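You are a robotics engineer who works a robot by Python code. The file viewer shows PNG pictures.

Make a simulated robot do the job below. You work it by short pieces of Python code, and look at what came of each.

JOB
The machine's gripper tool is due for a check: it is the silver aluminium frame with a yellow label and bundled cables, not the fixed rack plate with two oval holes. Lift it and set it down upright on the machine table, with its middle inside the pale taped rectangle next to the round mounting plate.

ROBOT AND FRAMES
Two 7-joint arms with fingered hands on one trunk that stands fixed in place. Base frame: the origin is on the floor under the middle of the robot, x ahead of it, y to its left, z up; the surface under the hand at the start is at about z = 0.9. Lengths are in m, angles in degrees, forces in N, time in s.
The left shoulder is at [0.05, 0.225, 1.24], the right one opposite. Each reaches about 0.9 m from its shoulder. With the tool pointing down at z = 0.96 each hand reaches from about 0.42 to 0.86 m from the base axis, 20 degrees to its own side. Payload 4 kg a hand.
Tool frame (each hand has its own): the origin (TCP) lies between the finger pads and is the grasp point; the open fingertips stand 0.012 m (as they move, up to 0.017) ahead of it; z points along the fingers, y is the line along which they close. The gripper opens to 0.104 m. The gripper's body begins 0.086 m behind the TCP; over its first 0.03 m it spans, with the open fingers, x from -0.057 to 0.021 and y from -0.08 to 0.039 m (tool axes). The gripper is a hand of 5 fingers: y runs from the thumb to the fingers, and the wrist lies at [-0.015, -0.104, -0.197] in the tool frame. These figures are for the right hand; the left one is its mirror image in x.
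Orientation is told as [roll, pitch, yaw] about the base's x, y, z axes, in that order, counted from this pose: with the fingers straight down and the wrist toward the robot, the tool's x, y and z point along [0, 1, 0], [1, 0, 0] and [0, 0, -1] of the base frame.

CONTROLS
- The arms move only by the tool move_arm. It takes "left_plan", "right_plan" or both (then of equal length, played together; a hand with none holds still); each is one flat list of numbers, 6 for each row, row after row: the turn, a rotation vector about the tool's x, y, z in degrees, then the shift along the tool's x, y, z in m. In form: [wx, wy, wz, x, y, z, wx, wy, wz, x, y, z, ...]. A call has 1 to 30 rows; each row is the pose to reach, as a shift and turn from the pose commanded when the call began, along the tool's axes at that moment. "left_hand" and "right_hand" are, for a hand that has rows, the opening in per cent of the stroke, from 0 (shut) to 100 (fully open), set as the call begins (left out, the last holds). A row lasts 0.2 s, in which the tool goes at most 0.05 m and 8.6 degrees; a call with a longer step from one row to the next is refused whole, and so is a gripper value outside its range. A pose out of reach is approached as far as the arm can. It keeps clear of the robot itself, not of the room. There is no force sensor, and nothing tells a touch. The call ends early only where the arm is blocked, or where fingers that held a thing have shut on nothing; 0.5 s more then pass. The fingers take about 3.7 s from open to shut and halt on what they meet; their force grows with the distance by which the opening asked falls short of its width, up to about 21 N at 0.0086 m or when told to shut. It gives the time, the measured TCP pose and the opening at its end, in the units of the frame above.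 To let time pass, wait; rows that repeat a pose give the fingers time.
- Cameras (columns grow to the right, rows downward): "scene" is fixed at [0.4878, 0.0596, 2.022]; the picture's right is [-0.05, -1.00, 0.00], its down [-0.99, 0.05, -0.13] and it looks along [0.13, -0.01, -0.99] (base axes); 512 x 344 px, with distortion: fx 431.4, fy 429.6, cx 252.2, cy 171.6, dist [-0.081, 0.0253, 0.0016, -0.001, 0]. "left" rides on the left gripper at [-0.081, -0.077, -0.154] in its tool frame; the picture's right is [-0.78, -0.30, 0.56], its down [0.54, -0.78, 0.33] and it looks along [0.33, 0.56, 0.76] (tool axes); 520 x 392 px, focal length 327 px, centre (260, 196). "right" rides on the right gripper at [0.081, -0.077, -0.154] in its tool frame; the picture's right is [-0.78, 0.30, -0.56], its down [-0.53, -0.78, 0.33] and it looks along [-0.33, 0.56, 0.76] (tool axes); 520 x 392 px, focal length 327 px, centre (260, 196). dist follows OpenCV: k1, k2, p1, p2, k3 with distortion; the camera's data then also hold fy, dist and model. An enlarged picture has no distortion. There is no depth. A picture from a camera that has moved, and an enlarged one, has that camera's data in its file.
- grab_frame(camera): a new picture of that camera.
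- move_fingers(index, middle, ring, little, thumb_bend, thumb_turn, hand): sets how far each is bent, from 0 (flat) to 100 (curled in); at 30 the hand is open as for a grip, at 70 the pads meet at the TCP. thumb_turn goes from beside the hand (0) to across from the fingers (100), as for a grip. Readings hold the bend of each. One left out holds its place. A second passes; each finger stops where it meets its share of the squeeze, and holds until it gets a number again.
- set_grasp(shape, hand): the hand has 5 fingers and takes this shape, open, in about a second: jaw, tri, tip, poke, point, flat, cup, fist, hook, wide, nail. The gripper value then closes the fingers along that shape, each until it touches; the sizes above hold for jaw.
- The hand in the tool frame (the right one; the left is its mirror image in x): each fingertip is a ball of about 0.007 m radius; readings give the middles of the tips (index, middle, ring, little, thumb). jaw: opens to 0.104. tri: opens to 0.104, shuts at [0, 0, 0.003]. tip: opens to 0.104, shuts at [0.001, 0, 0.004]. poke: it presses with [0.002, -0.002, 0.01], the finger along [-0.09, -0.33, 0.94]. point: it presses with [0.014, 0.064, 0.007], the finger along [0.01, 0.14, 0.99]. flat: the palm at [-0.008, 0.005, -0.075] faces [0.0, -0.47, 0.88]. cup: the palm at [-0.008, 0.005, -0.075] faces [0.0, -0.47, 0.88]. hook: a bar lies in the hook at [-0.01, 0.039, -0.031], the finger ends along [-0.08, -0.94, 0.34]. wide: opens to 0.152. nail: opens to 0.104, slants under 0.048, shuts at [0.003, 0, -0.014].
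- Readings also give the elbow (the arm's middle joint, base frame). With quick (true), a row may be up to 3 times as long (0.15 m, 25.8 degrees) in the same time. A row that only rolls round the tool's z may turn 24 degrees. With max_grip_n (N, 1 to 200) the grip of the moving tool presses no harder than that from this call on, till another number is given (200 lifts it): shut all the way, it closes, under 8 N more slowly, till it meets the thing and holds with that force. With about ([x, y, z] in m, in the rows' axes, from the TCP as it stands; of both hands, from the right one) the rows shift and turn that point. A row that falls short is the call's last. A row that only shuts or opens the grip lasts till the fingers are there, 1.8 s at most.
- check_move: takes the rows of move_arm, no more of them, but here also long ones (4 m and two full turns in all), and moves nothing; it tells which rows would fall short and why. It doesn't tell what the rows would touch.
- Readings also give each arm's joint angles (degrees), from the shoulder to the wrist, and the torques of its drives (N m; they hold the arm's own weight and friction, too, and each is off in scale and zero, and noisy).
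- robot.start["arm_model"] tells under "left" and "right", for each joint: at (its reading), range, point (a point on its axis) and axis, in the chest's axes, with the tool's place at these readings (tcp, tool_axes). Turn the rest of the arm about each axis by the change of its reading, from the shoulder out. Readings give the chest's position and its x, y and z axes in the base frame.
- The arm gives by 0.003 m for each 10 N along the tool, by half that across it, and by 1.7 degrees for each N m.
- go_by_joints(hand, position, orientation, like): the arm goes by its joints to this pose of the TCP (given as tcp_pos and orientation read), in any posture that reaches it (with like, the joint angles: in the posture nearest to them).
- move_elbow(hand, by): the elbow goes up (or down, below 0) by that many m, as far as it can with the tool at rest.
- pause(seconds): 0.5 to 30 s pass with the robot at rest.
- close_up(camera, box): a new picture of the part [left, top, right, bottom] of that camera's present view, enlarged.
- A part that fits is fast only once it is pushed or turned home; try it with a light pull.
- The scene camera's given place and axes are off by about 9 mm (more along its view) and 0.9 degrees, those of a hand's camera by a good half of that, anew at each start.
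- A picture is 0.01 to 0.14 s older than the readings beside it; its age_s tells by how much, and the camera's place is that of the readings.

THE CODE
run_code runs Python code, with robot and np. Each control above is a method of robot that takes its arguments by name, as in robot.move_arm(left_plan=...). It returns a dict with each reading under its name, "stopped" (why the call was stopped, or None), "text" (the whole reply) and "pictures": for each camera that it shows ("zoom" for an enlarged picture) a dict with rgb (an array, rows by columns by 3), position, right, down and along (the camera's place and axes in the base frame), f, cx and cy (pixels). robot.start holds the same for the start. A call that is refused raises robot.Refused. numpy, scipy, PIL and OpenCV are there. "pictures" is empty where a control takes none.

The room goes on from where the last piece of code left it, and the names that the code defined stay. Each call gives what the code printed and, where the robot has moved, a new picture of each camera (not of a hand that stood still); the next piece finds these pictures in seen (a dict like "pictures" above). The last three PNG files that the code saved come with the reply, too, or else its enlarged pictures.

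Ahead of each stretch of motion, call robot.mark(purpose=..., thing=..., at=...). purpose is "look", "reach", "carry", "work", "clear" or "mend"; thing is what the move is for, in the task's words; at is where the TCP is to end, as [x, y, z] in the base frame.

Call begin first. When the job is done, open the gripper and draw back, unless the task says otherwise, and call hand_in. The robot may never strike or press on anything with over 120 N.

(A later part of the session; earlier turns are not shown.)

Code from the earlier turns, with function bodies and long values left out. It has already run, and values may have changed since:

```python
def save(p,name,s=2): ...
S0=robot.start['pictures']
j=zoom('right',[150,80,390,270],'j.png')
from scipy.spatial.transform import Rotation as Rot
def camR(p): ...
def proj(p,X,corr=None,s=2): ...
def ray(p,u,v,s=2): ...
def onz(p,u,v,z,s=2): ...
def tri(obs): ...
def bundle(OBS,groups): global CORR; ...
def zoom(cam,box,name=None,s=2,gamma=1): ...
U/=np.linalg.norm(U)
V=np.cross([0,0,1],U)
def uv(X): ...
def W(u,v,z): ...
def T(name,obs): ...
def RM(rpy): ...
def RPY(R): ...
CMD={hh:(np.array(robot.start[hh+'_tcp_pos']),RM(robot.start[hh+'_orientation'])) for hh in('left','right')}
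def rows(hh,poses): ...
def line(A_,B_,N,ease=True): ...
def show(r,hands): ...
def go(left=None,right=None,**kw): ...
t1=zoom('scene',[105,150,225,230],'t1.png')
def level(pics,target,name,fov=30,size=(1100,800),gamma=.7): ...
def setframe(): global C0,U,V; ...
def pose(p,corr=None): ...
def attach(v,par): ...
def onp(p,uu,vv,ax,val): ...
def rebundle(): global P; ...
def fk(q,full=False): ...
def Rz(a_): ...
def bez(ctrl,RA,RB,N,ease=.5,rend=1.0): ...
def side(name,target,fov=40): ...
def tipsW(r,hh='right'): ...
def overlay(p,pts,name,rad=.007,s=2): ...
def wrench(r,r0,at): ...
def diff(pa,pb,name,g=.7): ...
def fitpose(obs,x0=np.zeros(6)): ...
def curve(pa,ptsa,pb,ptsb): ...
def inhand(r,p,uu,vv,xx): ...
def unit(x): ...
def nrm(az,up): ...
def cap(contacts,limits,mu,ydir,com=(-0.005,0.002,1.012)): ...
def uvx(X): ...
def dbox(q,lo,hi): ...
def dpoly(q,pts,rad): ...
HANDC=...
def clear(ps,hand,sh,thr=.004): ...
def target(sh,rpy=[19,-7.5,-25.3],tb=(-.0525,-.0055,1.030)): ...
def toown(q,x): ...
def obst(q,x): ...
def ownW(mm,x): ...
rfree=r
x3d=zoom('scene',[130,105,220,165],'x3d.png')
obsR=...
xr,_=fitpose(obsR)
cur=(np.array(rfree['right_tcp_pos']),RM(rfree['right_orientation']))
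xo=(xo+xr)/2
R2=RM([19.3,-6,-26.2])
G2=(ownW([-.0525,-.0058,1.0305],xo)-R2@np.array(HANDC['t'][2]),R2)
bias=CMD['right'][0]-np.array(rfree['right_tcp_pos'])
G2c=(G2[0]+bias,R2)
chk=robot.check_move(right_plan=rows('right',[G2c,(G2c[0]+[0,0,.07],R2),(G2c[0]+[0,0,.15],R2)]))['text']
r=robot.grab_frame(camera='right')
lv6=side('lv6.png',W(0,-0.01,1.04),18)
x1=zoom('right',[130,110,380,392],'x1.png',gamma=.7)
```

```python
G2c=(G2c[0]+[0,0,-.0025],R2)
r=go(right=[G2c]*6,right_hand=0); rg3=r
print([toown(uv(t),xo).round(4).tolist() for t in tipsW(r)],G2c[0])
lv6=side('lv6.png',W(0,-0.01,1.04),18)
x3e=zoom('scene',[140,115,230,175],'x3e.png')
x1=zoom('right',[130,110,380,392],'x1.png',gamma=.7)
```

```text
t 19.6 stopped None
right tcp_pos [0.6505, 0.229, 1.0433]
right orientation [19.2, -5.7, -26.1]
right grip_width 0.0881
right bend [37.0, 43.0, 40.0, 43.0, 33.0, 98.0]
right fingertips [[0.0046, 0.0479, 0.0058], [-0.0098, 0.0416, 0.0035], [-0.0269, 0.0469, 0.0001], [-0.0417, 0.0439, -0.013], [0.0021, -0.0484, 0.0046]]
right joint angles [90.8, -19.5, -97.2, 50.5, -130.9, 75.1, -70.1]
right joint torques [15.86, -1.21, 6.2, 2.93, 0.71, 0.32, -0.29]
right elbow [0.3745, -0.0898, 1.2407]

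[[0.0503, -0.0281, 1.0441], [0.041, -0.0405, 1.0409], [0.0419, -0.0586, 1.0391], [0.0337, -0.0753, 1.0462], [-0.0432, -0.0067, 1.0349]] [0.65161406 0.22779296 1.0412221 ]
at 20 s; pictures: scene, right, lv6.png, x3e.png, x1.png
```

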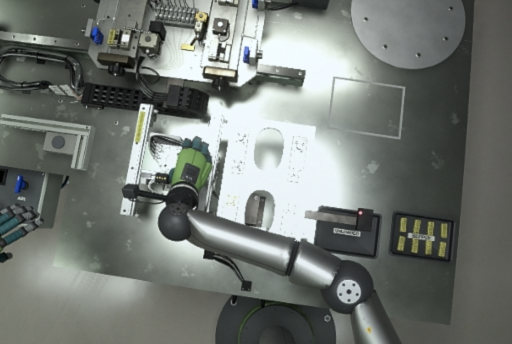

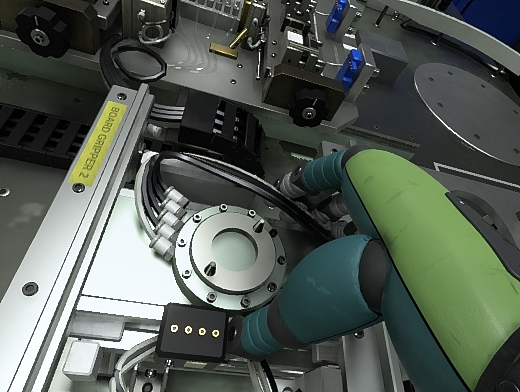

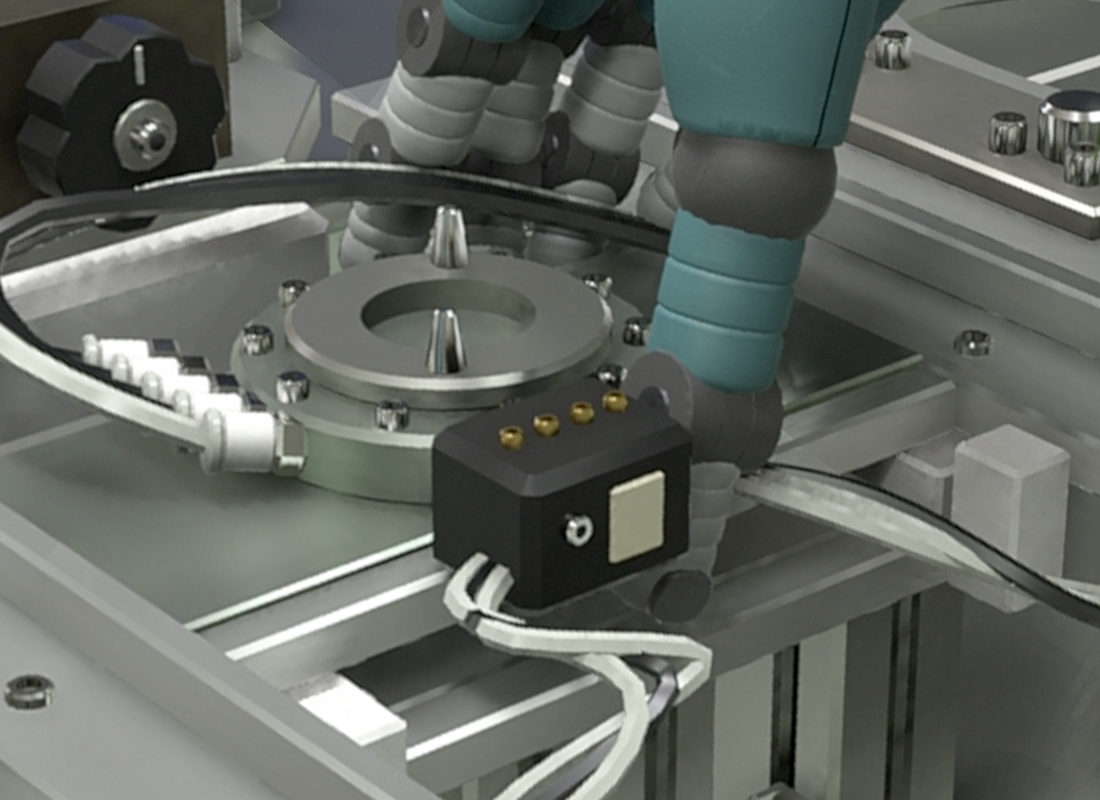

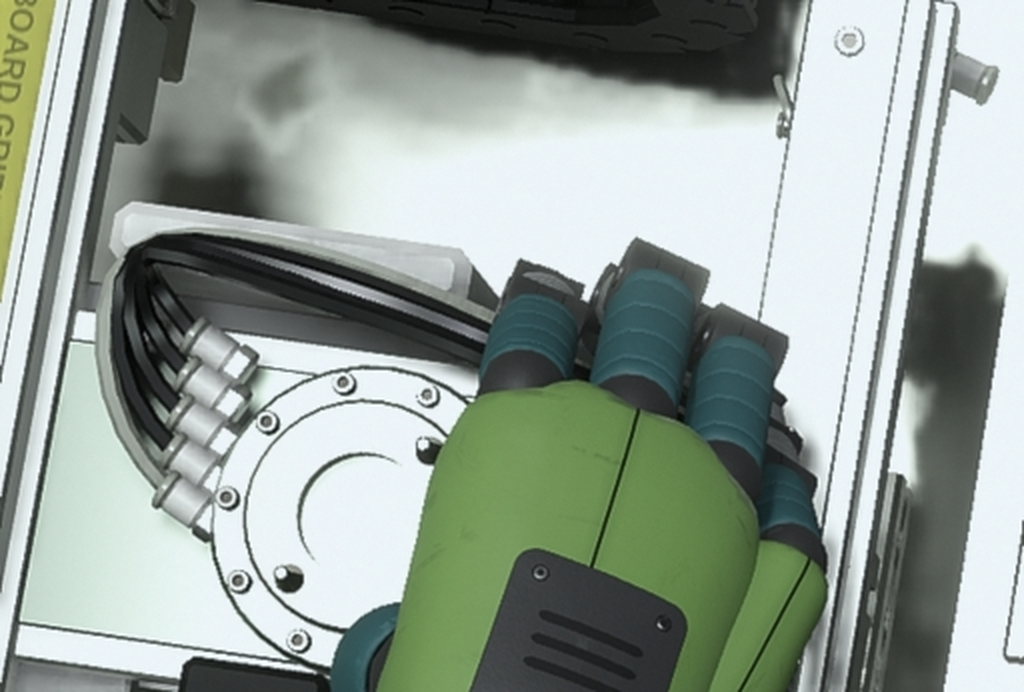

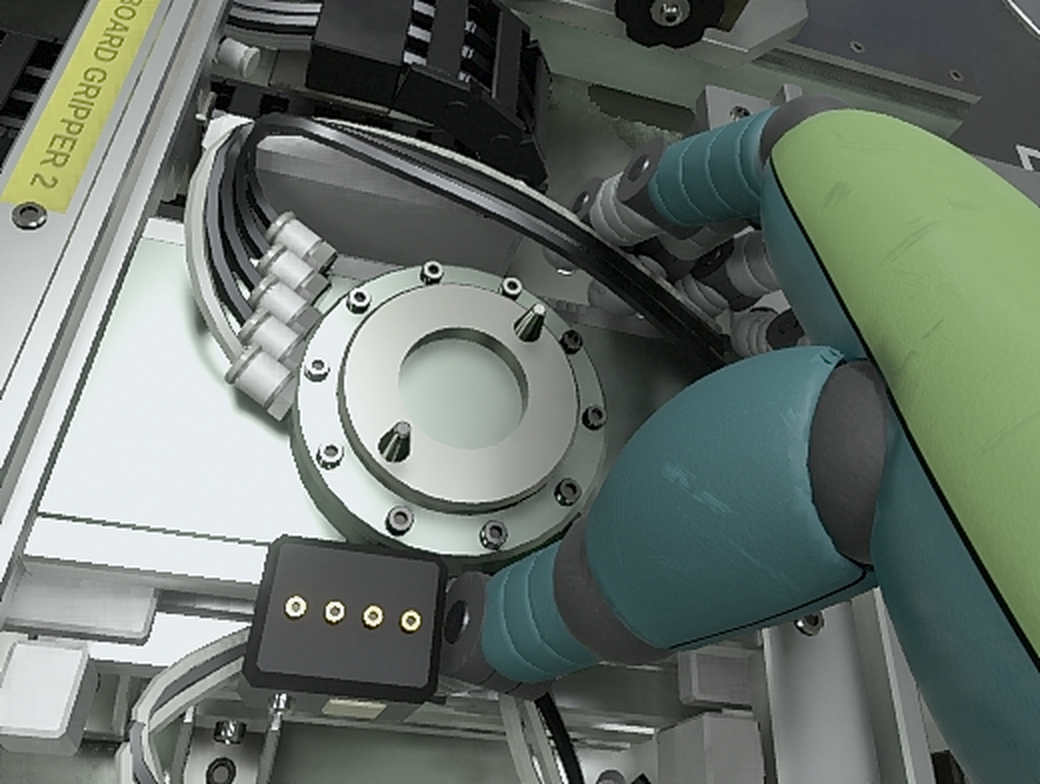

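```python
x1_0=x1
up1=(G2c[0]+[0,0,.024]-0.003*U,R2)
robot.mark(purpose='carry',thing='gripper tool',at=[float(x) for x in W(.22,-.49,.99)])
r=go(right=line(G2c,up1,6)); rl1=r
print(up1[0])
lv6=side('lv6.png',W(0,-0.01,1.03),42)
x3f=zoom('scene',[110,90,270,250],'x3f.png')
x1=zoom('right',[130,110,380,392],'x1.png',gamma=.7)
```

```text
t 21.3 stopped None
right tcp_pos [0.6473, 0.2298, 1.0631]
right orientation [19.3, -5.6, -26.1]
right grip_width 0.0827
right bend [42.0, 47.0, 44.0, 44.0, 35.0, 100.0]
right fingertips [[0.0051, 0.0428, 0.0062], [-0.0105, 0.0372, 0.004], [-0.0279, 0.0423, -0.0002], [-0.043, 0.0435, -0.013], [-0.0027, -0.0417, 0.0051]]
right joint angles [92.7, -18.9, -96.0, 52.0, -129.7, 76.7, -70.4]
right joint torques [23.78, 1.8, 8.37, 0.6, -1.93, -0.57, 0.17]
right elbow [0.3748, -0.0918, 1.2537]

[0.64867425 0.2283909  1.0652221 ]
at 21 s; pictures: scene, right, lv6.png, x3f.png, x1.png
```

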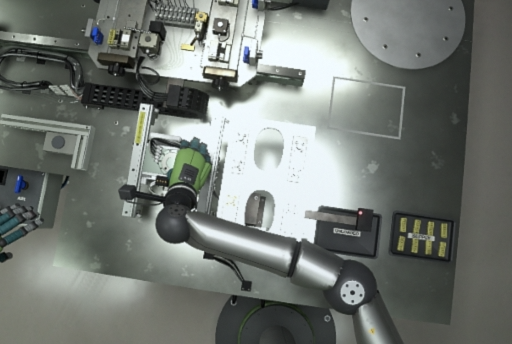

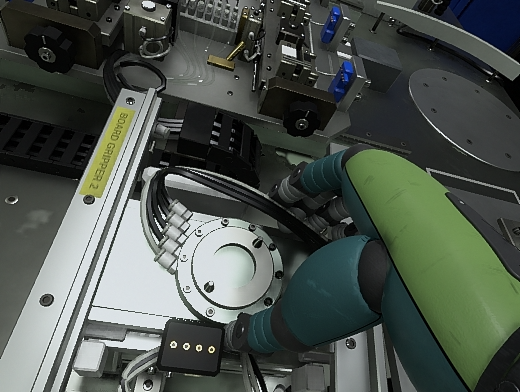

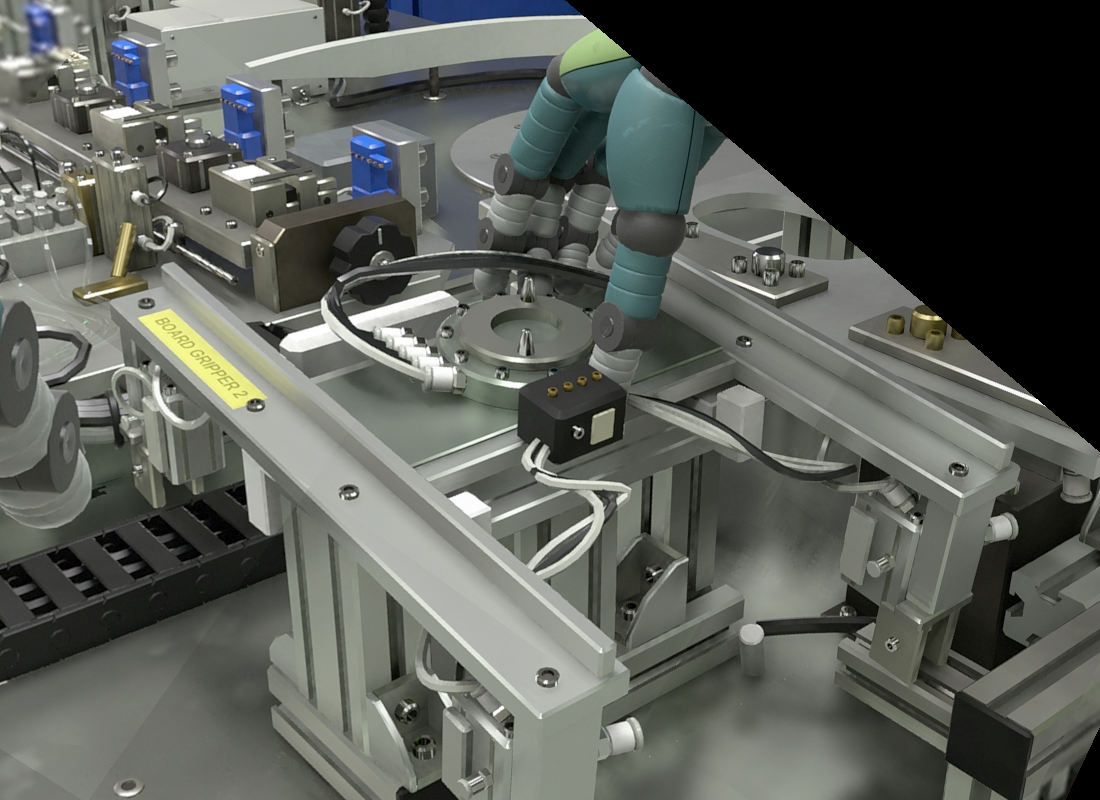

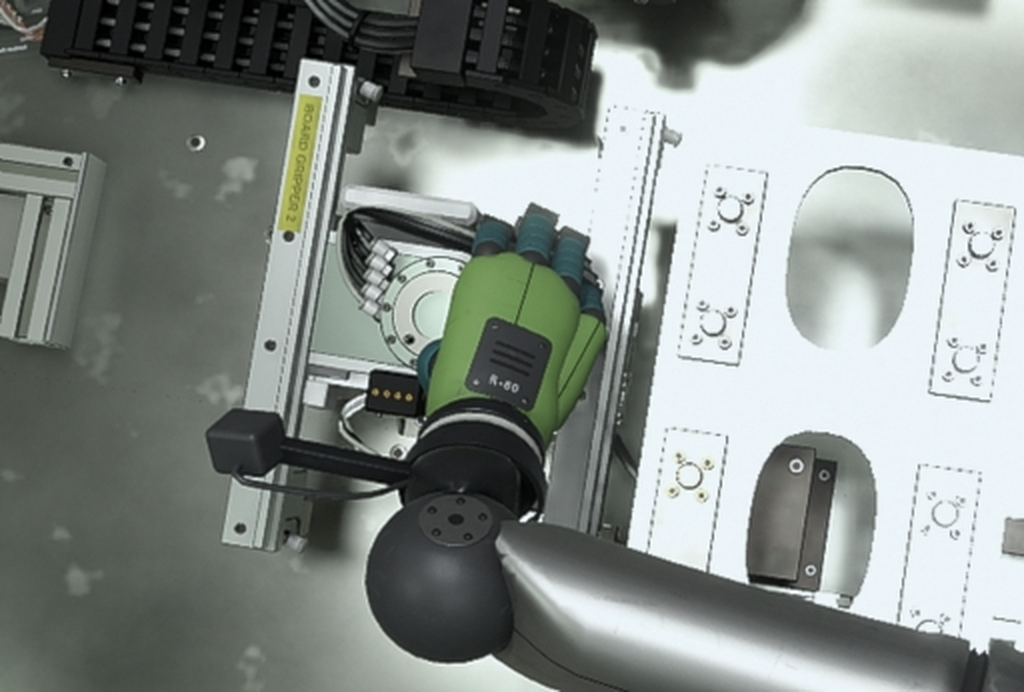

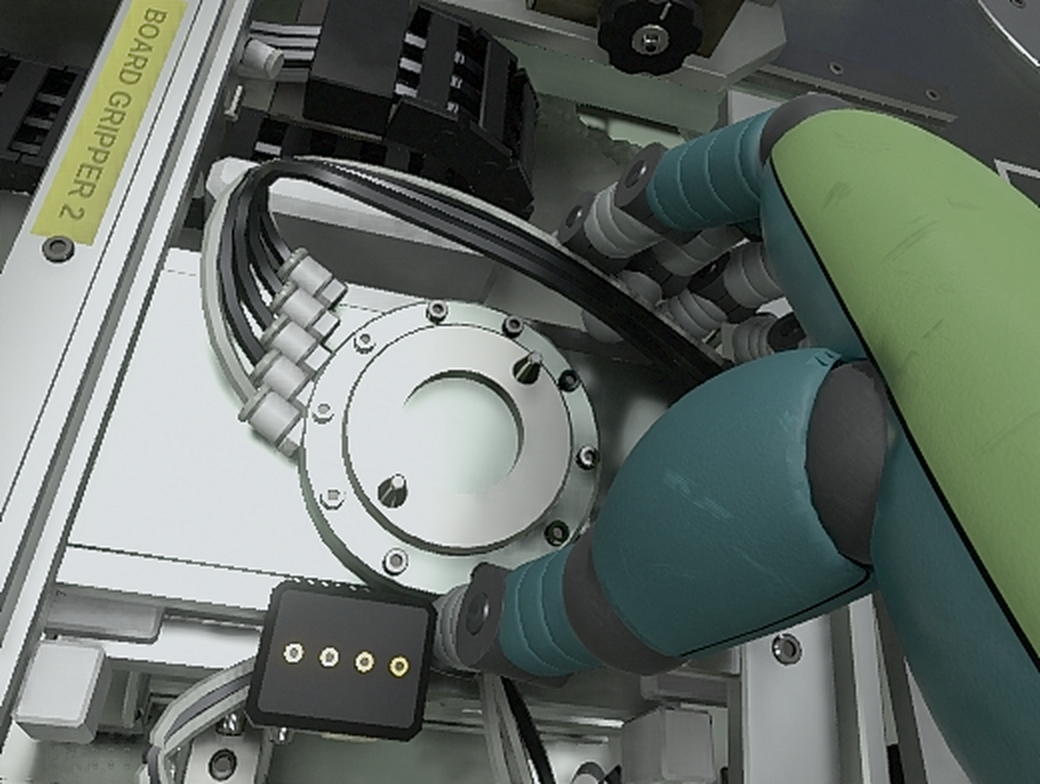

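```python
obsR=[('L2',x1,58,247),('R3',x1,788,648),('G1',x1,293,652),('G4',x1,399,665),('F1',x1,514,325),('F2',x1,570,379),('F3',x1,588,456),('F4',x1,557,532),('F6',x1,396,561),('F7',x1,332,496),('F8',x1,438,310),('F9',x1,365,341)]
xt,OWt=fitpose(obsR+[('L1',x3f,314,81),('L2',x3f,288,236),('L3',x3f,270,345),('L4',x3f,240,528),('L1',lv6,147,302),('L2',lv6,255,404),('L3',lv6,348,491),('L4',lv6,547,676),('R3',lv6,744,340),('R4',lv6,958,467)])
def wrench6(r,r0):
    _,_,pts,axs=fk(r['right_joint angles'],True); dt=np.array(r['right_joint torques'])-r0['right_joint torques']; print('dt',dt.round(2))
    for at in [(.055,-.03,1.05),(.01,0,1.04),(-.03,0,1.04)]:
        print(at,np.array([np.cross(ax,W(*at)-pt)[2] for ax,pt in zip(axs,pts)]).round(3),wrench(r,r0,W(*at)))
wrench6(rl1,rfree);wrench6(rg3,rfree)
def balls(r,x):
    R=RM(r['right_orientation']); q=uvx(np.array(r['right_tcp_pos'])+(np.array(r['right_fingertips'])+[0,0,.006])@R.T)
    return (Rot.from_rotvec(x[3:]).inv().apply(q-x[:3]-[0,0,1.035])+[0,0,1.035]).round(4)
print(balls(rl1,xt)); print(balls(rg3,xo))
lv7=side('lv7.png',W(-0.0,-0.01,1.05),16)
x2=zoom('right',[190,270,290,345],'x2.png',gamma=.7)
x4=zoom('right',[255,165,365,248],'x4.png',gamma=.5)
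```

```text
shift [ 0.0054 -0.0013  0.0077] rot [-1.51 -5.9  -1.05] res 7.4
dt [ 4.95  1.54  1.14 -0.71 -1.36 -0.33  0.19]
(0.055, -0.03, 1.05) [ 0.639  0.021  0.204 -0.056 -0.176 -0.034  0.01 ] (array([-1.6, -0.4, -6.5]), array([ 0.46,  0.7 , -0.07,  0.18,  0.08, -0.04,  0.1 ]))
(0.01, 0, 1.04) [ 0.601  0.022  0.253 -0.055 -0.127 -0.053  0.036] (array([-1.8,  0.2, -7.6]), array([ 0.06,  0.26, -0.52,  0.45, -0.07, -0.04, -0.13]))
(-0.03, 0, 1.04) [ 0.562  0.023  0.273 -0.052 -0.088 -0.051  0.039] (array([-2.5,  0.1, -8. ]), array([-0.02, -0.17, -0.69,  0.74, -0.19, -0.05, -0.19]))
dt [-2.97 -1.47 -1.03  1.62  1.28  0.56 -0.27]
(0.055, -0.03, 1.05) [ 0.639  0.006  0.197 -0.054 -0.172 -0.031  0.01 ] (array([4.8, 2.2, 3.3]), array([ 0.1 ,  0.02, -0.51,  0.16, -0.02,  0.  , -0.2 ]))
(0.01, 0, 1.04) [ 0.601  0.007  0.246 -0.052 -0.123 -0.05   0.035] (array([4.9, 2.7, 3.6]), array([ 0.26,  0.12, -0.22, -0.06,  0.06, -0.  ,  0.09]))
(-0.03, 0, 1.04) [ 0.562  0.007  0.266 -0.047 -0.084 -0.049  0.039] (array([5.2, 2.9, 3.8]), array([ 0.29,  0.29, -0.09, -0.24,  0.16,  0.03,  0.2 ]))
[[ 0.0506 -0.0198  1.0441]
 [ 0.0415 -0.0335  1.041 ]
 [ 0.0423 -0.052   1.0392]
 [ 0.0392 -0.0703  1.0463]
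 [-0.0334 -0.0075  1.0433]]
[[ 0.0514 -0.0263  1.0371]
 [ 0.042  -0.0387  1.0339]
 [ 0.043  -0.0568  1.0319]
 [ 0.0348 -0.0736  1.039 ]
 [-0.0421 -0.0049  1.0277]]
at 21 s; pictures: lv7.png, x2.png, x4.png
```

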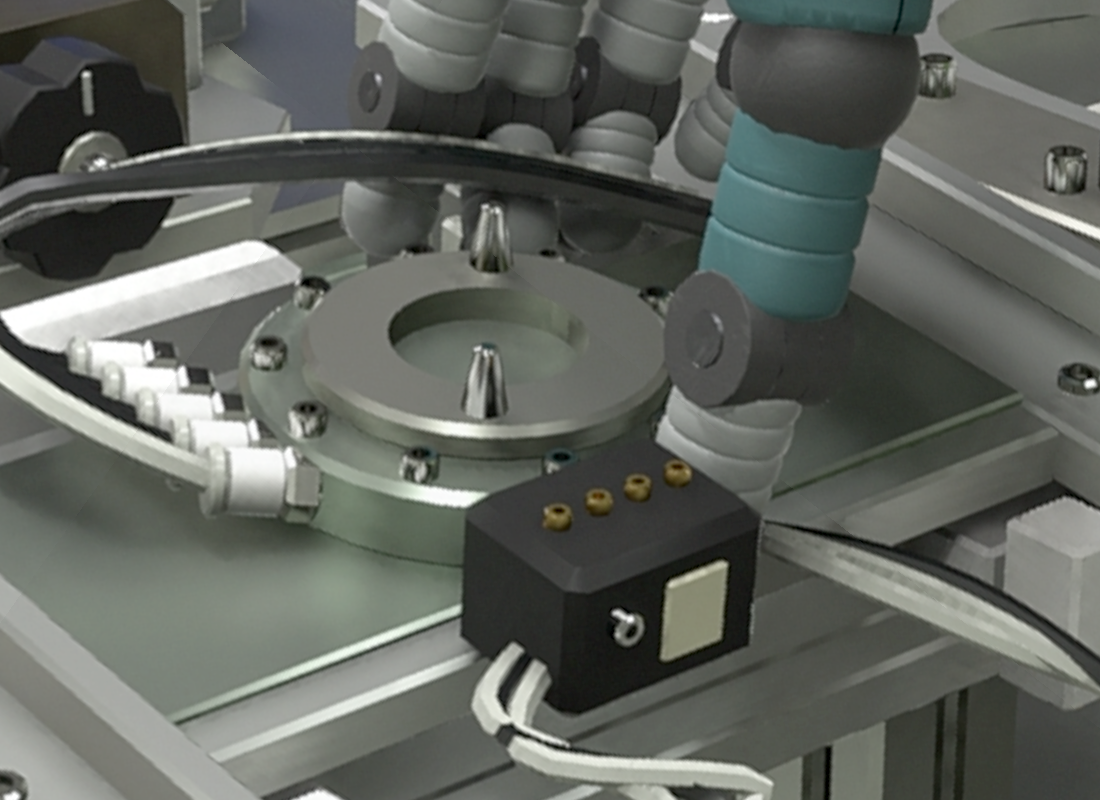

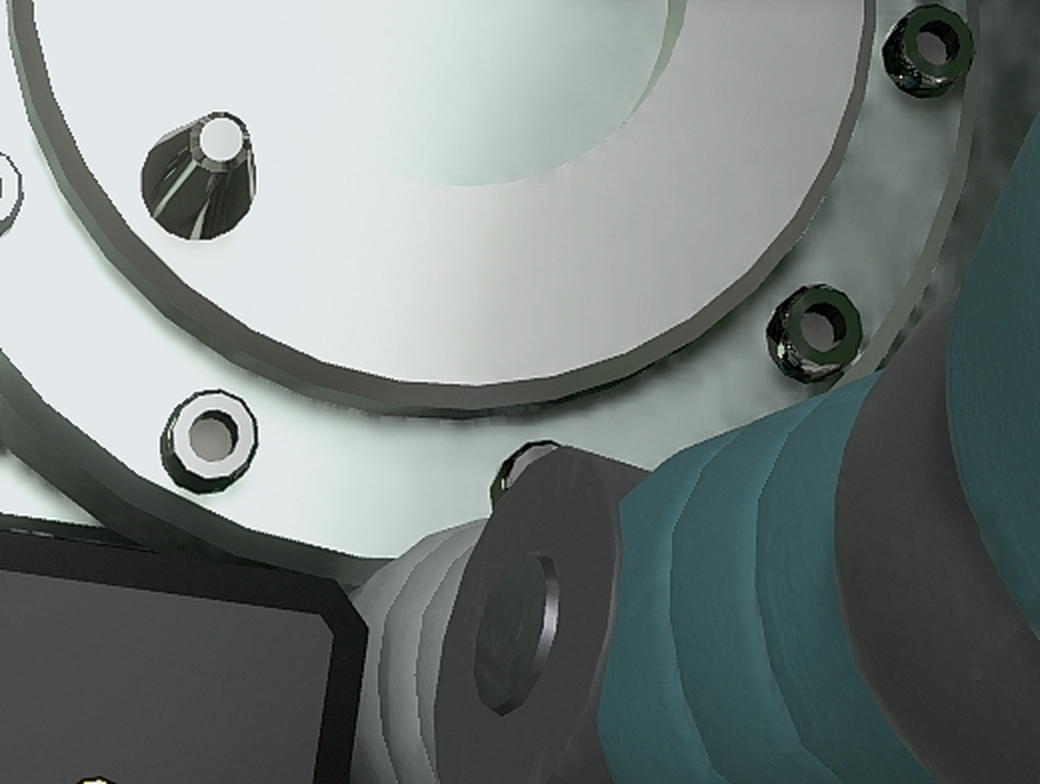

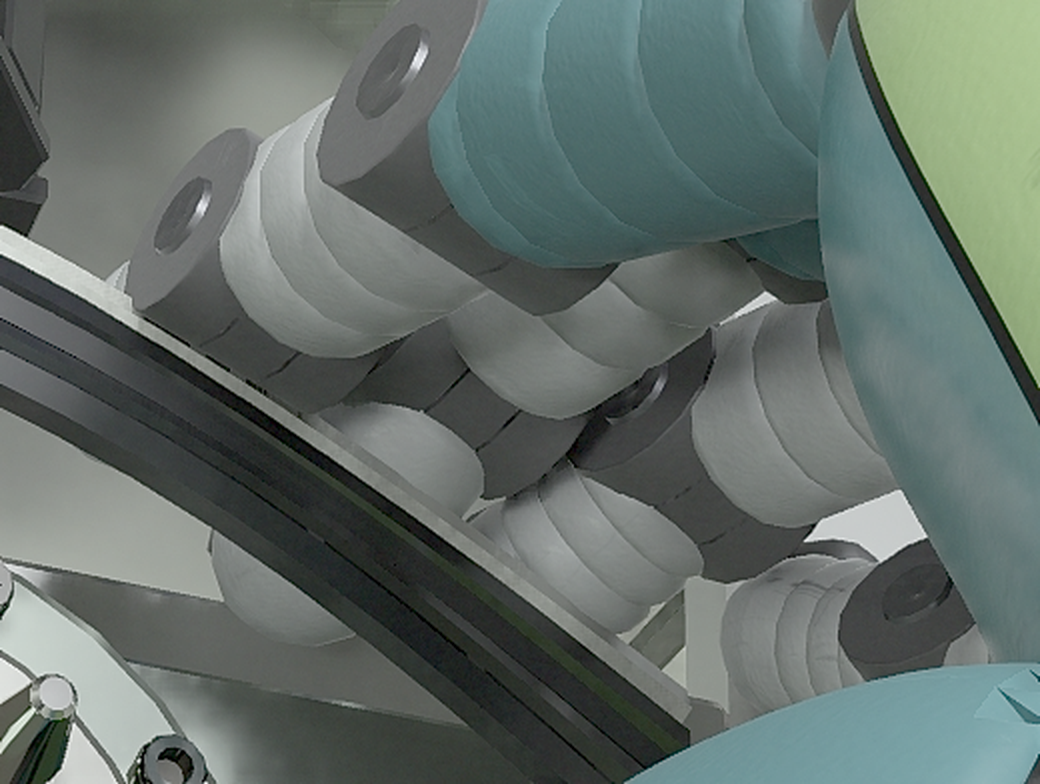

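```python
Rm=RM(rl1['right_orientation']);pm=np.array(rl1['right_tcp_pos'])
print(np.array(rl1['right_fingertips'])+[0,0,.006])
for nme,ob in [('IP face',[(lv7,704,338),(x2,533,612)]),('idx DIP face',[(lv7,370,92),(x4,183,215)]),('idx PIP face',[(lv6,504,172),(x4,392,70)]),('ring DIP',[(lv7,582,72),(x4,632,395)])]:
    X=T(nme,ob); print('  tool',((X-pm)@Rm).round(4))
for nme,uu,vv,xx in [('iball',390,212,.005),('mball',510,225,-.0105),('rball',600,208,-.028),('lball',715,140,-.043),('MCPt',825,65,-.002)]: print(nme,inhand(rl1,lv7,uu,vv,xx))
overlay(lv7,pm+(np.array(rl1['right_fingertips'])+[0,0,.006])@Rm.T,'ov.png')
lv8=side('lv8.png',W(-0.036,0.02,1.02),14)
x5=zoom('right',[60,290,300,392],'x5.png',gamma=1)
```

```text
[[ 0.0051  0.0428  0.0122]
 [-0.0105  0.0372  0.01  ]
 [-0.0279  0.0423  0.0058]
 [-0.043   0.0435 -0.007 ]
 [-0.0027 -0.0417  0.0111]]
IP face [-0.0336 -0.0054  1.0711] [7.1, 19.4]
  tool [ 0.0064 -0.0447 -0.0109]
idx DIP face [ 0.0506 -0.0186  1.0766] [5.3, 11.1]
  tool [ 0.0135  0.0402 -0.0055]
idx PIP face [ 0.0434 -0.0228  1.1022] [2.3, 14.3]
  tool [ 0.0165  0.0368 -0.032 ]
ring DIP [ 0.0465 -0.0525  1.073 ] [7.3, 15.4]
  tool [-0.0198  0.0445 -0.0129]
iball [0.005  0.0372 0.0103]
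mball [-0.0105  0.0313  0.0069]
rball [-0.028   0.0382  0.0045]
lball [-0.043   0.0392 -0.0086]
MCPt [-0.002  -0.0367 -0.0453]
at 21 s; pictures: ov.png, lv8.png, x5.png
```

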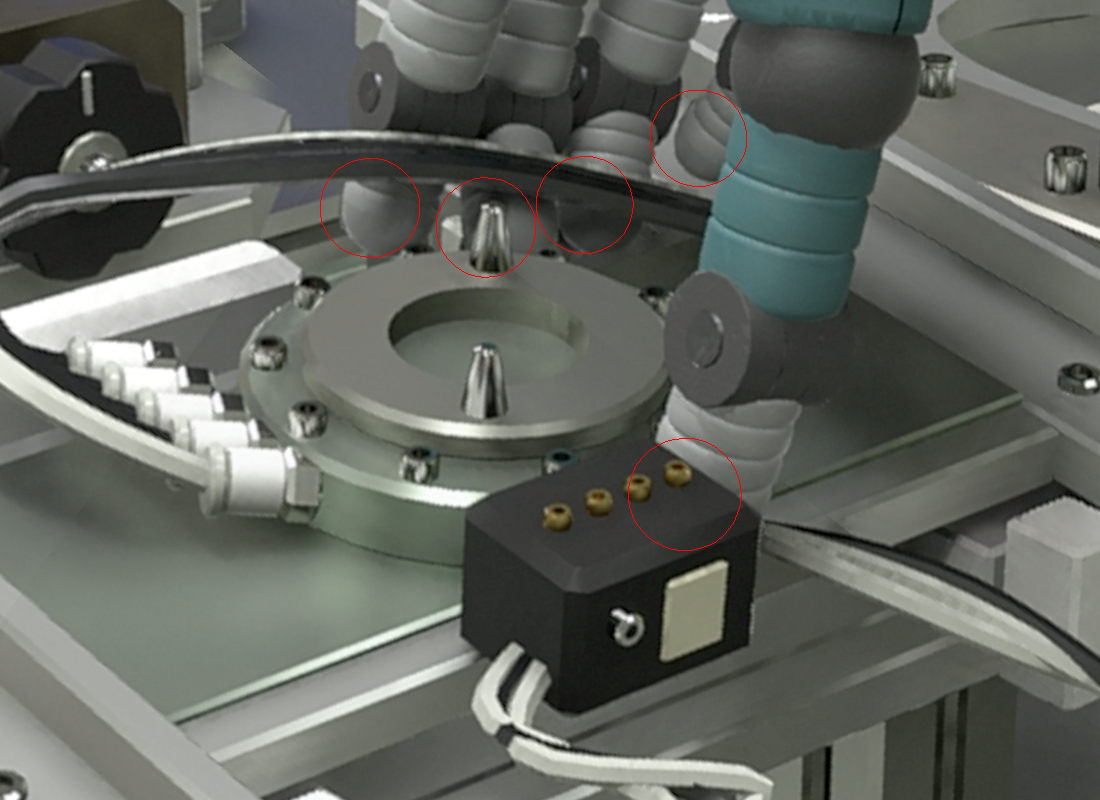

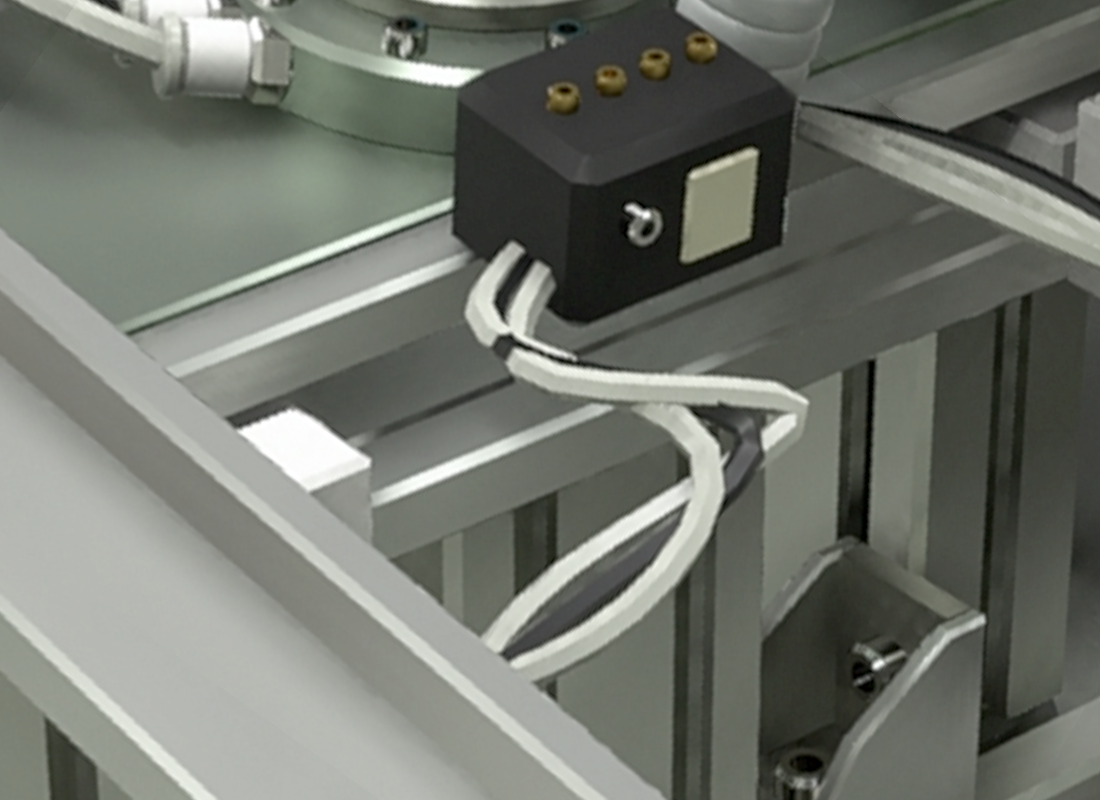

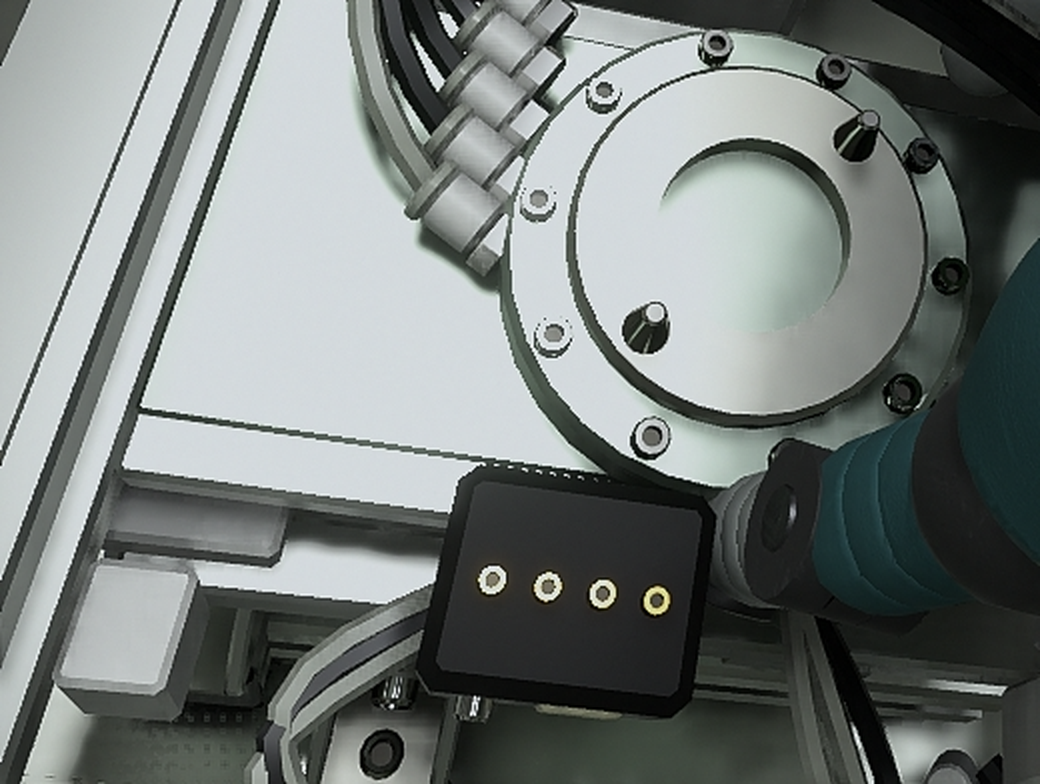

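```python
for xy in [(420,290),(385,315),(372,345),(400,390),(455,412),(405,420),(330,405),(330,438),(275,426),(292,465),(290,600)]:
    print(xy,onp(t1,*xy,'z',1.035))
for xy in [(112,168),(193,73),(150,118)]: print('lin rail',onp(j,*xy,'z',.895),onp(j,*xy,'z',.94))
YAW0=np.degrees(np.arctan2(U[1],U[0]))
def objpose(u_,v_,dz,yaw): return (W(u_,v_,dz),Rz(YAW0+yaw))
def handpose(op,loc): return (op[0]+op[1]@loc[0],op[1]@loc[1])
def locR(rpy,tb=(-.0425,-.034,1.028)): R=RM(rpy); return (np.array(tb)-R@np.array([0,-.042,.010]),R)
def locL(rpy,mid=(-.114,.086,1.0235)): R=RM(rpy); return (np.array(mid)-R@np.array([0,0,.009]),R)
for rR in([12,-7,0],[9,-7,0]):
 for rL in([10,-10,-85],[20,-10,-85],[20,-5,-80]):
  for turn in(5,12,18):
    ops=[objpose(.005,0,.03,0),objpose(.005,0,0,0),objpose(.003,0,.07,0),objpose(0,0,.14,0),objpose(.08,-.25,.14,turn/2),objpose(.215,-.465,.14,turn),objpose(.215,-.465,.04,turn),objpose(.215,-.465,-.055,turn)]
    tx=robot.check_move(right_plan=rows('right',[handpose(op,locR(rR)) for op in ops]),left_plan=rows('left',[handpose(op,locL(rL)) for op in ops]))['text']
    print(rR,rL,turn,' | '.join(x for x in tx.split('\n') if 'fingertips' not in x))
```

```text
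(420, 290) [-0.0481  0.0359  1.035 ]
(385, 315) [-0.0562  0.0441  1.035 ]
(372, 345) [-0.0648  0.0462  1.035 ]
(400, 390) [-0.0758  0.0364  1.035 ]
(455, 412) [-0.0795  0.0206  1.035 ]
(405, 420) [-0.0836  0.0337  1.035 ]
(330, 405) [-0.0825  0.0545  1.035 ]
(330, 438) [-0.0914  0.0529  1.035 ]
(275, 426) [-0.0903  0.0683  1.035 ]
(292, 465) [-0.1001  0.0618  1.035 ]
(290, 600) [-0.1359  0.0558  1.035 ]
lin rail [ 0.2838 -0.2817  0.895 ] [ 0.2499 -0.2892  0.94  ]
lin rail [ 0.3574 -0.2719  0.895 ] [ 0.3168 -0.2803  0.94  ]
lin rail [ 0.3194 -0.2755  0.895 ] [ 0.2822 -0.2835  0.94  ]
[12, -7, 0] [10, -10, -85] 5 every row is in reach
[12, -7, 0] [10, -10, -85] 12 every row is in reach
[12, -7, 0] [10, -10, -85] 18 every row is in reach
[12, -7, 0] [20, -10, -85] 5 every row is in reach
[12, -7, 0] [20, -10, -85] 12 every row is in reach
[12, -7, 0] [20, -10, -85] 18 every row is in reach
[12, -7, 0] [20, -5, -80] 5 every row is in reach
[12, -7, 0] [20, -5, -80] 12 every row is in reach
[12, -7, 0] [20, -5, -80] 18 every row is in reach
[9, -7, 0] [10, -10, -85] 5 every row is in reach
[9, -7, 0] [10, -10, -85] 12 every row is in reach
[9, -7, 0] [10, -10, -85] 18 every row is in reach
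[9, -7, 0] [20, -10, -85] 5 every row is in reach
[9, -7, 0] [20, -10, -85] 12 every row is in reach
[9, -7, 0] [20, -10, -85] 18 every row is in reach
[9, -7, 0] [20, -5, -80] 5 every row is in reach
[9, -7, 0] [20, -5, -80] 12 every row is in reach
[9, -7, 0] [20, -5, -80] 18 every row is in reach
at 21 s; pictures: scene
```

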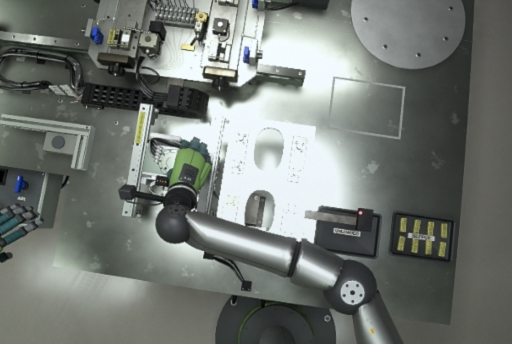

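```python
def handsph(ps,left):
    S=[((.081,-.077,-.154),.012),((.088,-.088,-.17),.032),((.05,-.085,-.165),.01),((.025,-.08,-.16),.01),((-.015,-.104,-.197),.05),((-.015,-.071,-.153),.042)]
    for xx in(.008,-.015,-.04):
        for yy,zz,rr in[(.027,-.075,.018),(0,-.092,.022),(-.025,-.108,.025),(-.05,-.122,.027)]: S.append(((xx,yy,zz),rr))
    S+=[((0,-.024,-.086),.014),((0,-.03,-.065),.016),((0,-.037,-.045),.011),((0,-.042,-.012),.01)]
    pts=np.array([s[0] for s in S])*([-1,1,1] if left else 1)
    return ps[0]+pts@ps[1].T,np.array([s[1] for s in S])
for rR in([12,-7,0],[15,-7,0]):
 for rL in([10,-10,-85],[10,-5,-85],[15,-10,-85]):
    op=objpose(.215,-.47,-.055,12)
    A_,ra=handsph(handpose(op,locR(rR)),False);B_,rb=handsph(handpose(op,locL(rL)),True)
    D=np.linalg.norm(A_[:,None]-B_,axis=-1)-ra[:,None]-rb
    dr=dbox(uvx(B_),[-.175,-.3175,.89],[.141,-.119,1.033])-rb; dp=dbox(uvx(B_),[-.12,-.30,.89],[.12,-.135,1.047])-rb
    print(rR,rL,'hands',D.min().round(3),np.unravel_index(D.argmin(),D.shape),'rack',dr.min().round(3),dr.argmin(),dp.min().round(3),'Lcam',uv(B_[1]))
for uu,vv,turn in[(.215,-.47,12),(.235,-.47,12),(.255,-.47,12),(.215,-.50,12),(.215,-.53,12),(.215,-.47,0),(.215,-.47,25)]:
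    ops=[objpose(.005,0,0,0),objpose(0,0,.14,0),objpose(.08,-.25,.14,turn/2),objpose(uu,vv,.14,turn),objpose(uu,vv,-.055,turn)]
    tx=robot.check_move(right_plan=rows('right',[handpose(op,locR([12,-7,0])) for op in ops]),left_plan=rows('left',[handpose(op,locL([10,-10,-85])) for op in ops]))['text']
    print(uu,vv,turn,' | '.join(x for x in tx.split('\n') if 'fingertips' not in x))
z1=zoom('scene',[280,110,470,270],'z1.png')
```

```text
[12, -7, 0] [10, -10, -85] hands 0.069 (np.int64(1), np.int64(10)) rack 0.035 9 0.03 Lcam [-0.0605 -0.3344  1.1118]
[12, -7, 0] [10, -5, -85] hands 0.067 (np.int64(1), np.int64(15)) rack 0.041 21 0.041 Lcam [-0.0567 -0.3468  1.1212]
[12, -7, 0] [15, -10, -85] hands 0.066 (np.int64(1), np.int64(14)) rack 0.034 9 0.029 Lcam [-0.0729 -0.3402  1.1011]
[15, -7, 0] [10, -10, -85] hands 0.076 (np.int64(1), np.int64(10)) rack 0.035 9 0.03 Lcam [-0.0605 -0.3344  1.1118]
[15, -7, 0] [10, -5, -85] hands 0.074 (np.int64(1), np.int64(10)) rack 0.041 21 0.041 Lcam [-0.0567 -0.3468  1.1212]
[15, -7, 0] [15, -10, -85] hands 0.074 (np.int64(1), np.int64(14)) rack 0.034 9 0.029 Lcam [-0.0729 -0.3402  1.1011]
0.215 -0.47 12 every row is in reach
0.235 -0.47 12 every row is in reach
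0.255 -0.47 12 every row is in reach
0.215 -0.5 12 every row is in reach
0.215 -0.53 12 every row is in reach
0.215 -0.47 0 every row is in reach
0.215 -0.47 25 right hand would fall short: row 4, 5 (row 4: joint 7 at its end (1 is at the shoulder); short by 0.02 m and 1.0 degrees; another posture of the arm reaches the last pose)
at 21 s; pictures: scene, z1.png
```

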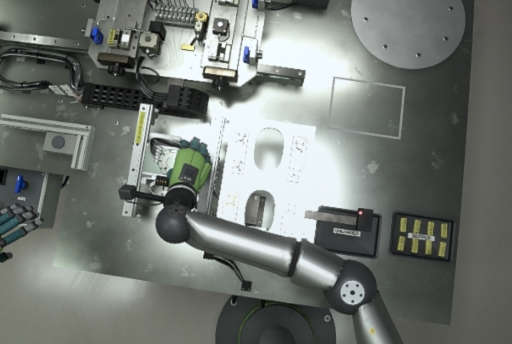

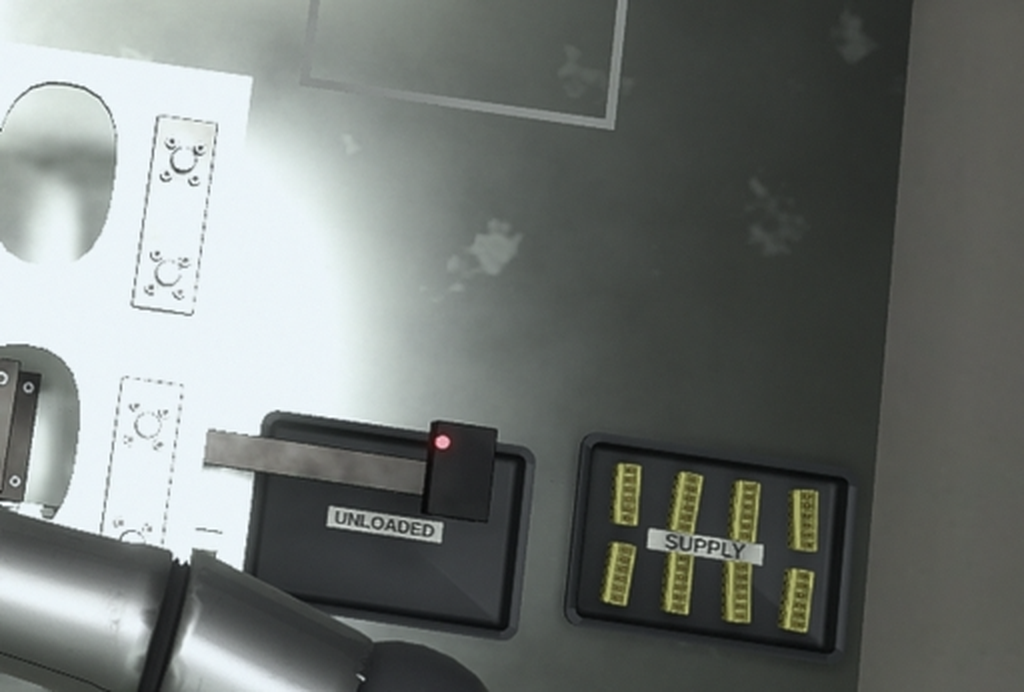

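```python
S0['right']['cam']='right'
T('LED',[(z1,442,441),(S0['right'],271,685)]); print(onp(z1,207,430,'z',1.04),onp(z1,205,462,'z',1.04))
# rigid un-tilt of the frame with the hand
Rt=Rz(YAW0)@Rot.from_rotvec(xt[3:]).as_matrix(); ct=W(*(xt[:3]+[0,0,1.035]))
xn=np.array([.006,0,0,0,0,0]); Rn=Rz(YAW0); cn=W(.006,0,1.0355)
dR=Rn@Rt.T
meas=np.array(rl1['right_tcp_pos'])
down=(cn+dR@(meas-ct)+bias,dR@RM(rl1['right_orientation']))
print(uv(CMD['right'][0]),uv(down[0]),RPY(down[1]))
LR=locR([12,-7,5],(-.0425,-.039,1.0275)); G3=handpose(objpose(.006,0,0,0),LR); print(uv(G3[0]),RPY(G3[1]))
def handat(yf,yt):
    k_=(yf-.042)/.035; kt=(yt-.042)/.035
    return dict(i=[(.009,.038+.02*k_,-.032-.009*k_),(.007,.045+.025*k_,-.005-.005*k_),(.006,yf,.011)],m=[(-.011,.05+.016*k_,-.03),(-.011,.052+.022*k_,-.004),(-.011,yf-.002,.010)],r=[(-.029,.047+.015*k_,-.035),(-.028,.049+.024*k_,-.01),(-.028,yf,.006)],l=[(-.046,.04+.01*k_,-.046),(-.045,.046+.02*k_,-.024-.01*k_),(-.043,yf,-.007-.012*k_)],t=[(0,-.036-.011*kt,-.0445),(0,-.045-.022*kt,-.011),(0,-yt,.010-.003*kt)])
print({fn:toown(uv(G3[0]+G3[1]@np.array(x[2])),xn).round(4).tolist() for fn,x in handat(.044,.042).items()},clear(G3,handat(.044,.042),xn))
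d0=down[0]-.0015*V
path=line(down,(d0,down[1]),3)+bez([d0,d0+[0,0,.018]-.004*V,G3[0]+bias+[0,0,.035],G3[0]+bias],down[1],G3[1],9,rend=.7)
for ii,ps in enumerate(path):
    yy=min(.058,.042+.014*(.2*(ii+1)-.2)); print(ii,uv(ps[0]),clear((ps[0]-bias,ps[1]),handat(yy,yy),xn))
print(robot.check_move(right_plan=rows('right',[down]+path))['text'])
```

```text
LED [-0.0444 -0.4473  1.0173] [0.7, 0.7]
[-0.0585 -0.3166  1.04  ] [-0.0757 -0.3178  1.04  ]
[ 0.0116 -0.0204  1.0652] [ 0.0141 -0.0188  1.0548] [ 19.32687909   0.49293802 -25.05510302]
[ 0.004  -0.0375  1.0423] [12.        -7.        -6.4967212]
{'i': [0.042, -0.0255, 1.0382], 'm': [0.0418, -0.0424, 1.0355], 'r': [0.0452, -0.0597, 1.0361], 'l': [0.0455, -0.0772, 1.0463], 't': [-0.0425, -0.039, 1.0275]} ['i-plate -1.5', 'i-fcab -8.4', 'm-plate -2.2', 'm-fcab 0.9', 'r-plate 1.2', 'r-rail 3.4', 'r-fcab 2.9', 't-stand 1.7', 't-plate -1.3']
0 [ 0.0141 -0.0192  1.0548] ['i-block 0.7', 'i-fcab -1.8', 'm-plate 1.9', 'm-fcab -0.0', 'r-plate -0.9', 'r-fcab -1.8', 'l-plate 3.8', 'l-fcab 3.4', 't-conn -2.0', 't-plate 1.9', 't-ncab -0.4']
1 [ 0.0141 -0.0198  1.0548] ['i-block 1.9', 'i-fcab 0.6', 'm-fcab 2.0', 'r-plate 1.4', 'r-fcab 0.8', 't-conn -2.0', 't-plate 2.1', 't-ncab -1.2']
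2 [ 0.0141 -0.0203  1.0548] ['i-block 3.0', 'i-fcab 3.0', 'r-plate 4.0', 'r-fcab 3.4', 't-conn -2.1', 't-plate 2.7', 't-ncab -1.2']
3 [ 0.014  -0.0212  1.0582] ['i-block 3.0', 't-conn -0.1', 't-ncab 0.3']
4 [ 0.0134 -0.023   1.0627] ['i-block 3.7', 't-conn 3.8', 't-ncab 2.6']
5 [ 0.0119 -0.0264  1.0672] []
6 [ 0.009  -0.0317  1.068 ] []
7 [ 0.0068 -0.0353  1.0628] ['t-ncab 2.9']
8 [ 0.0058 -0.0369  1.0566] ['i-fcab 3.3']
9 [ 0.0054 -0.0376  1.0508] ['i-fcab 2.1']
10 [ 0.0052 -0.0378  1.0459] ['i-fcab 1.4']
11 [ 0.0052 -0.0379  1.0424] ['i-fcab 0.9']
every row is in reach
right fingertips at the last pose, as now bent (base frame): [[0.68, 0.215, 1.043], [0.673, 0.2, 1.041], [0.676, 0.182, 1.042], [0.674, 0.165, 1.052], [0.596, 0.218, 1.033]]
at 21 s; pictures: scene
```

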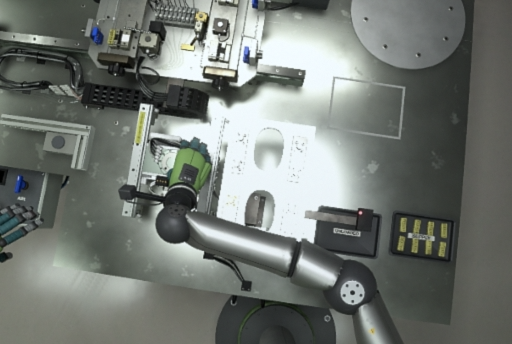

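```python
def locR(rpy,tb=(-.0425,-.039,1.0275)): R=RM(rpy); return (np.array(tb)-R@np.array([0,-.046,.010]),R)
LR=locR([12,-8.5,5]); G3=handpose(objpose(.006,0,0,0),LR)
robot.mark(purpose='mend',thing='gripper tool',at=[float(x) for x in G3[0]])
r=go(right=line(CMD['right'],down,3))
pa=line(down,(d0,down[1]),3)+bez([d0,d0+[0,0,.018]-.004*V,G3[0]+bias+[0,0,.035],G3[0]+bias],down[1],G3[1],9,rend=.7)
r=go(right=pa[:8],right_hand=73); rh=r
lv6=side('lv6.png',W(0,-0.01,1.03),36)
x3f=zoom('scene',[110,90,270,250],'x3f.png')
x1=zoom('right',[60,110,380,392],'x1.png',gamma=.7)
```

```text
t 22.4 stopped None
right tcp_pos [0.6508, 0.2285, 1.056]
right orientation [19.5, 0.8, -25.0]
right grip_width 0.0788
right bend [43.0, 48.0, 44.0, 47.0, 36.0, 100.0]
right fingertips [[0.0061, 0.0403, 0.006], [-0.0104, 0.0362, 0.0045], [-0.0273, 0.0406, -0.0005], [-0.0416, 0.0377, -0.0111], [-0.0026, -0.0427, 0.0053]]
right joint angles [91.5, -18.6, -93.0, 48.3, -125.2, 74.4, -75.5]
right joint torques [22.09, -0.5, 7.61, 2.55, -0.87, -0.69, 0.08]
right elbow [0.3752, -0.0948, 1.2483]

t 26.0 stopped None
right tcp_pos [0.6413, 0.2171, 1.0646]
right orientation [13.7, -7.2, -9.7]
right grip_width 0.1087
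right bend [29.0, 28.0, 28.0, 25.0, 38.0, 97.0]
right fingertips [[0.0059, 0.0599, 0.0021], [-0.0112, 0.0619, 0.0026], [-0.0277, 0.0632, -0.002], [-0.0427, 0.061, -0.0209], [-0.0004, -0.0627, 0.0002]]
right joint angles [92.9, -12.5, -94.8, 59.9, -128.9, 71.0, -85.3]
right joint torques [18.96, 0.92, 8.25, 1.03, -0.48, -0.31, 0.04]
right elbow [0.3878, -0.1293, 1.2538]
at 26 s; pictures: scene, right, lv6.png, x3f.png, x1.png
```

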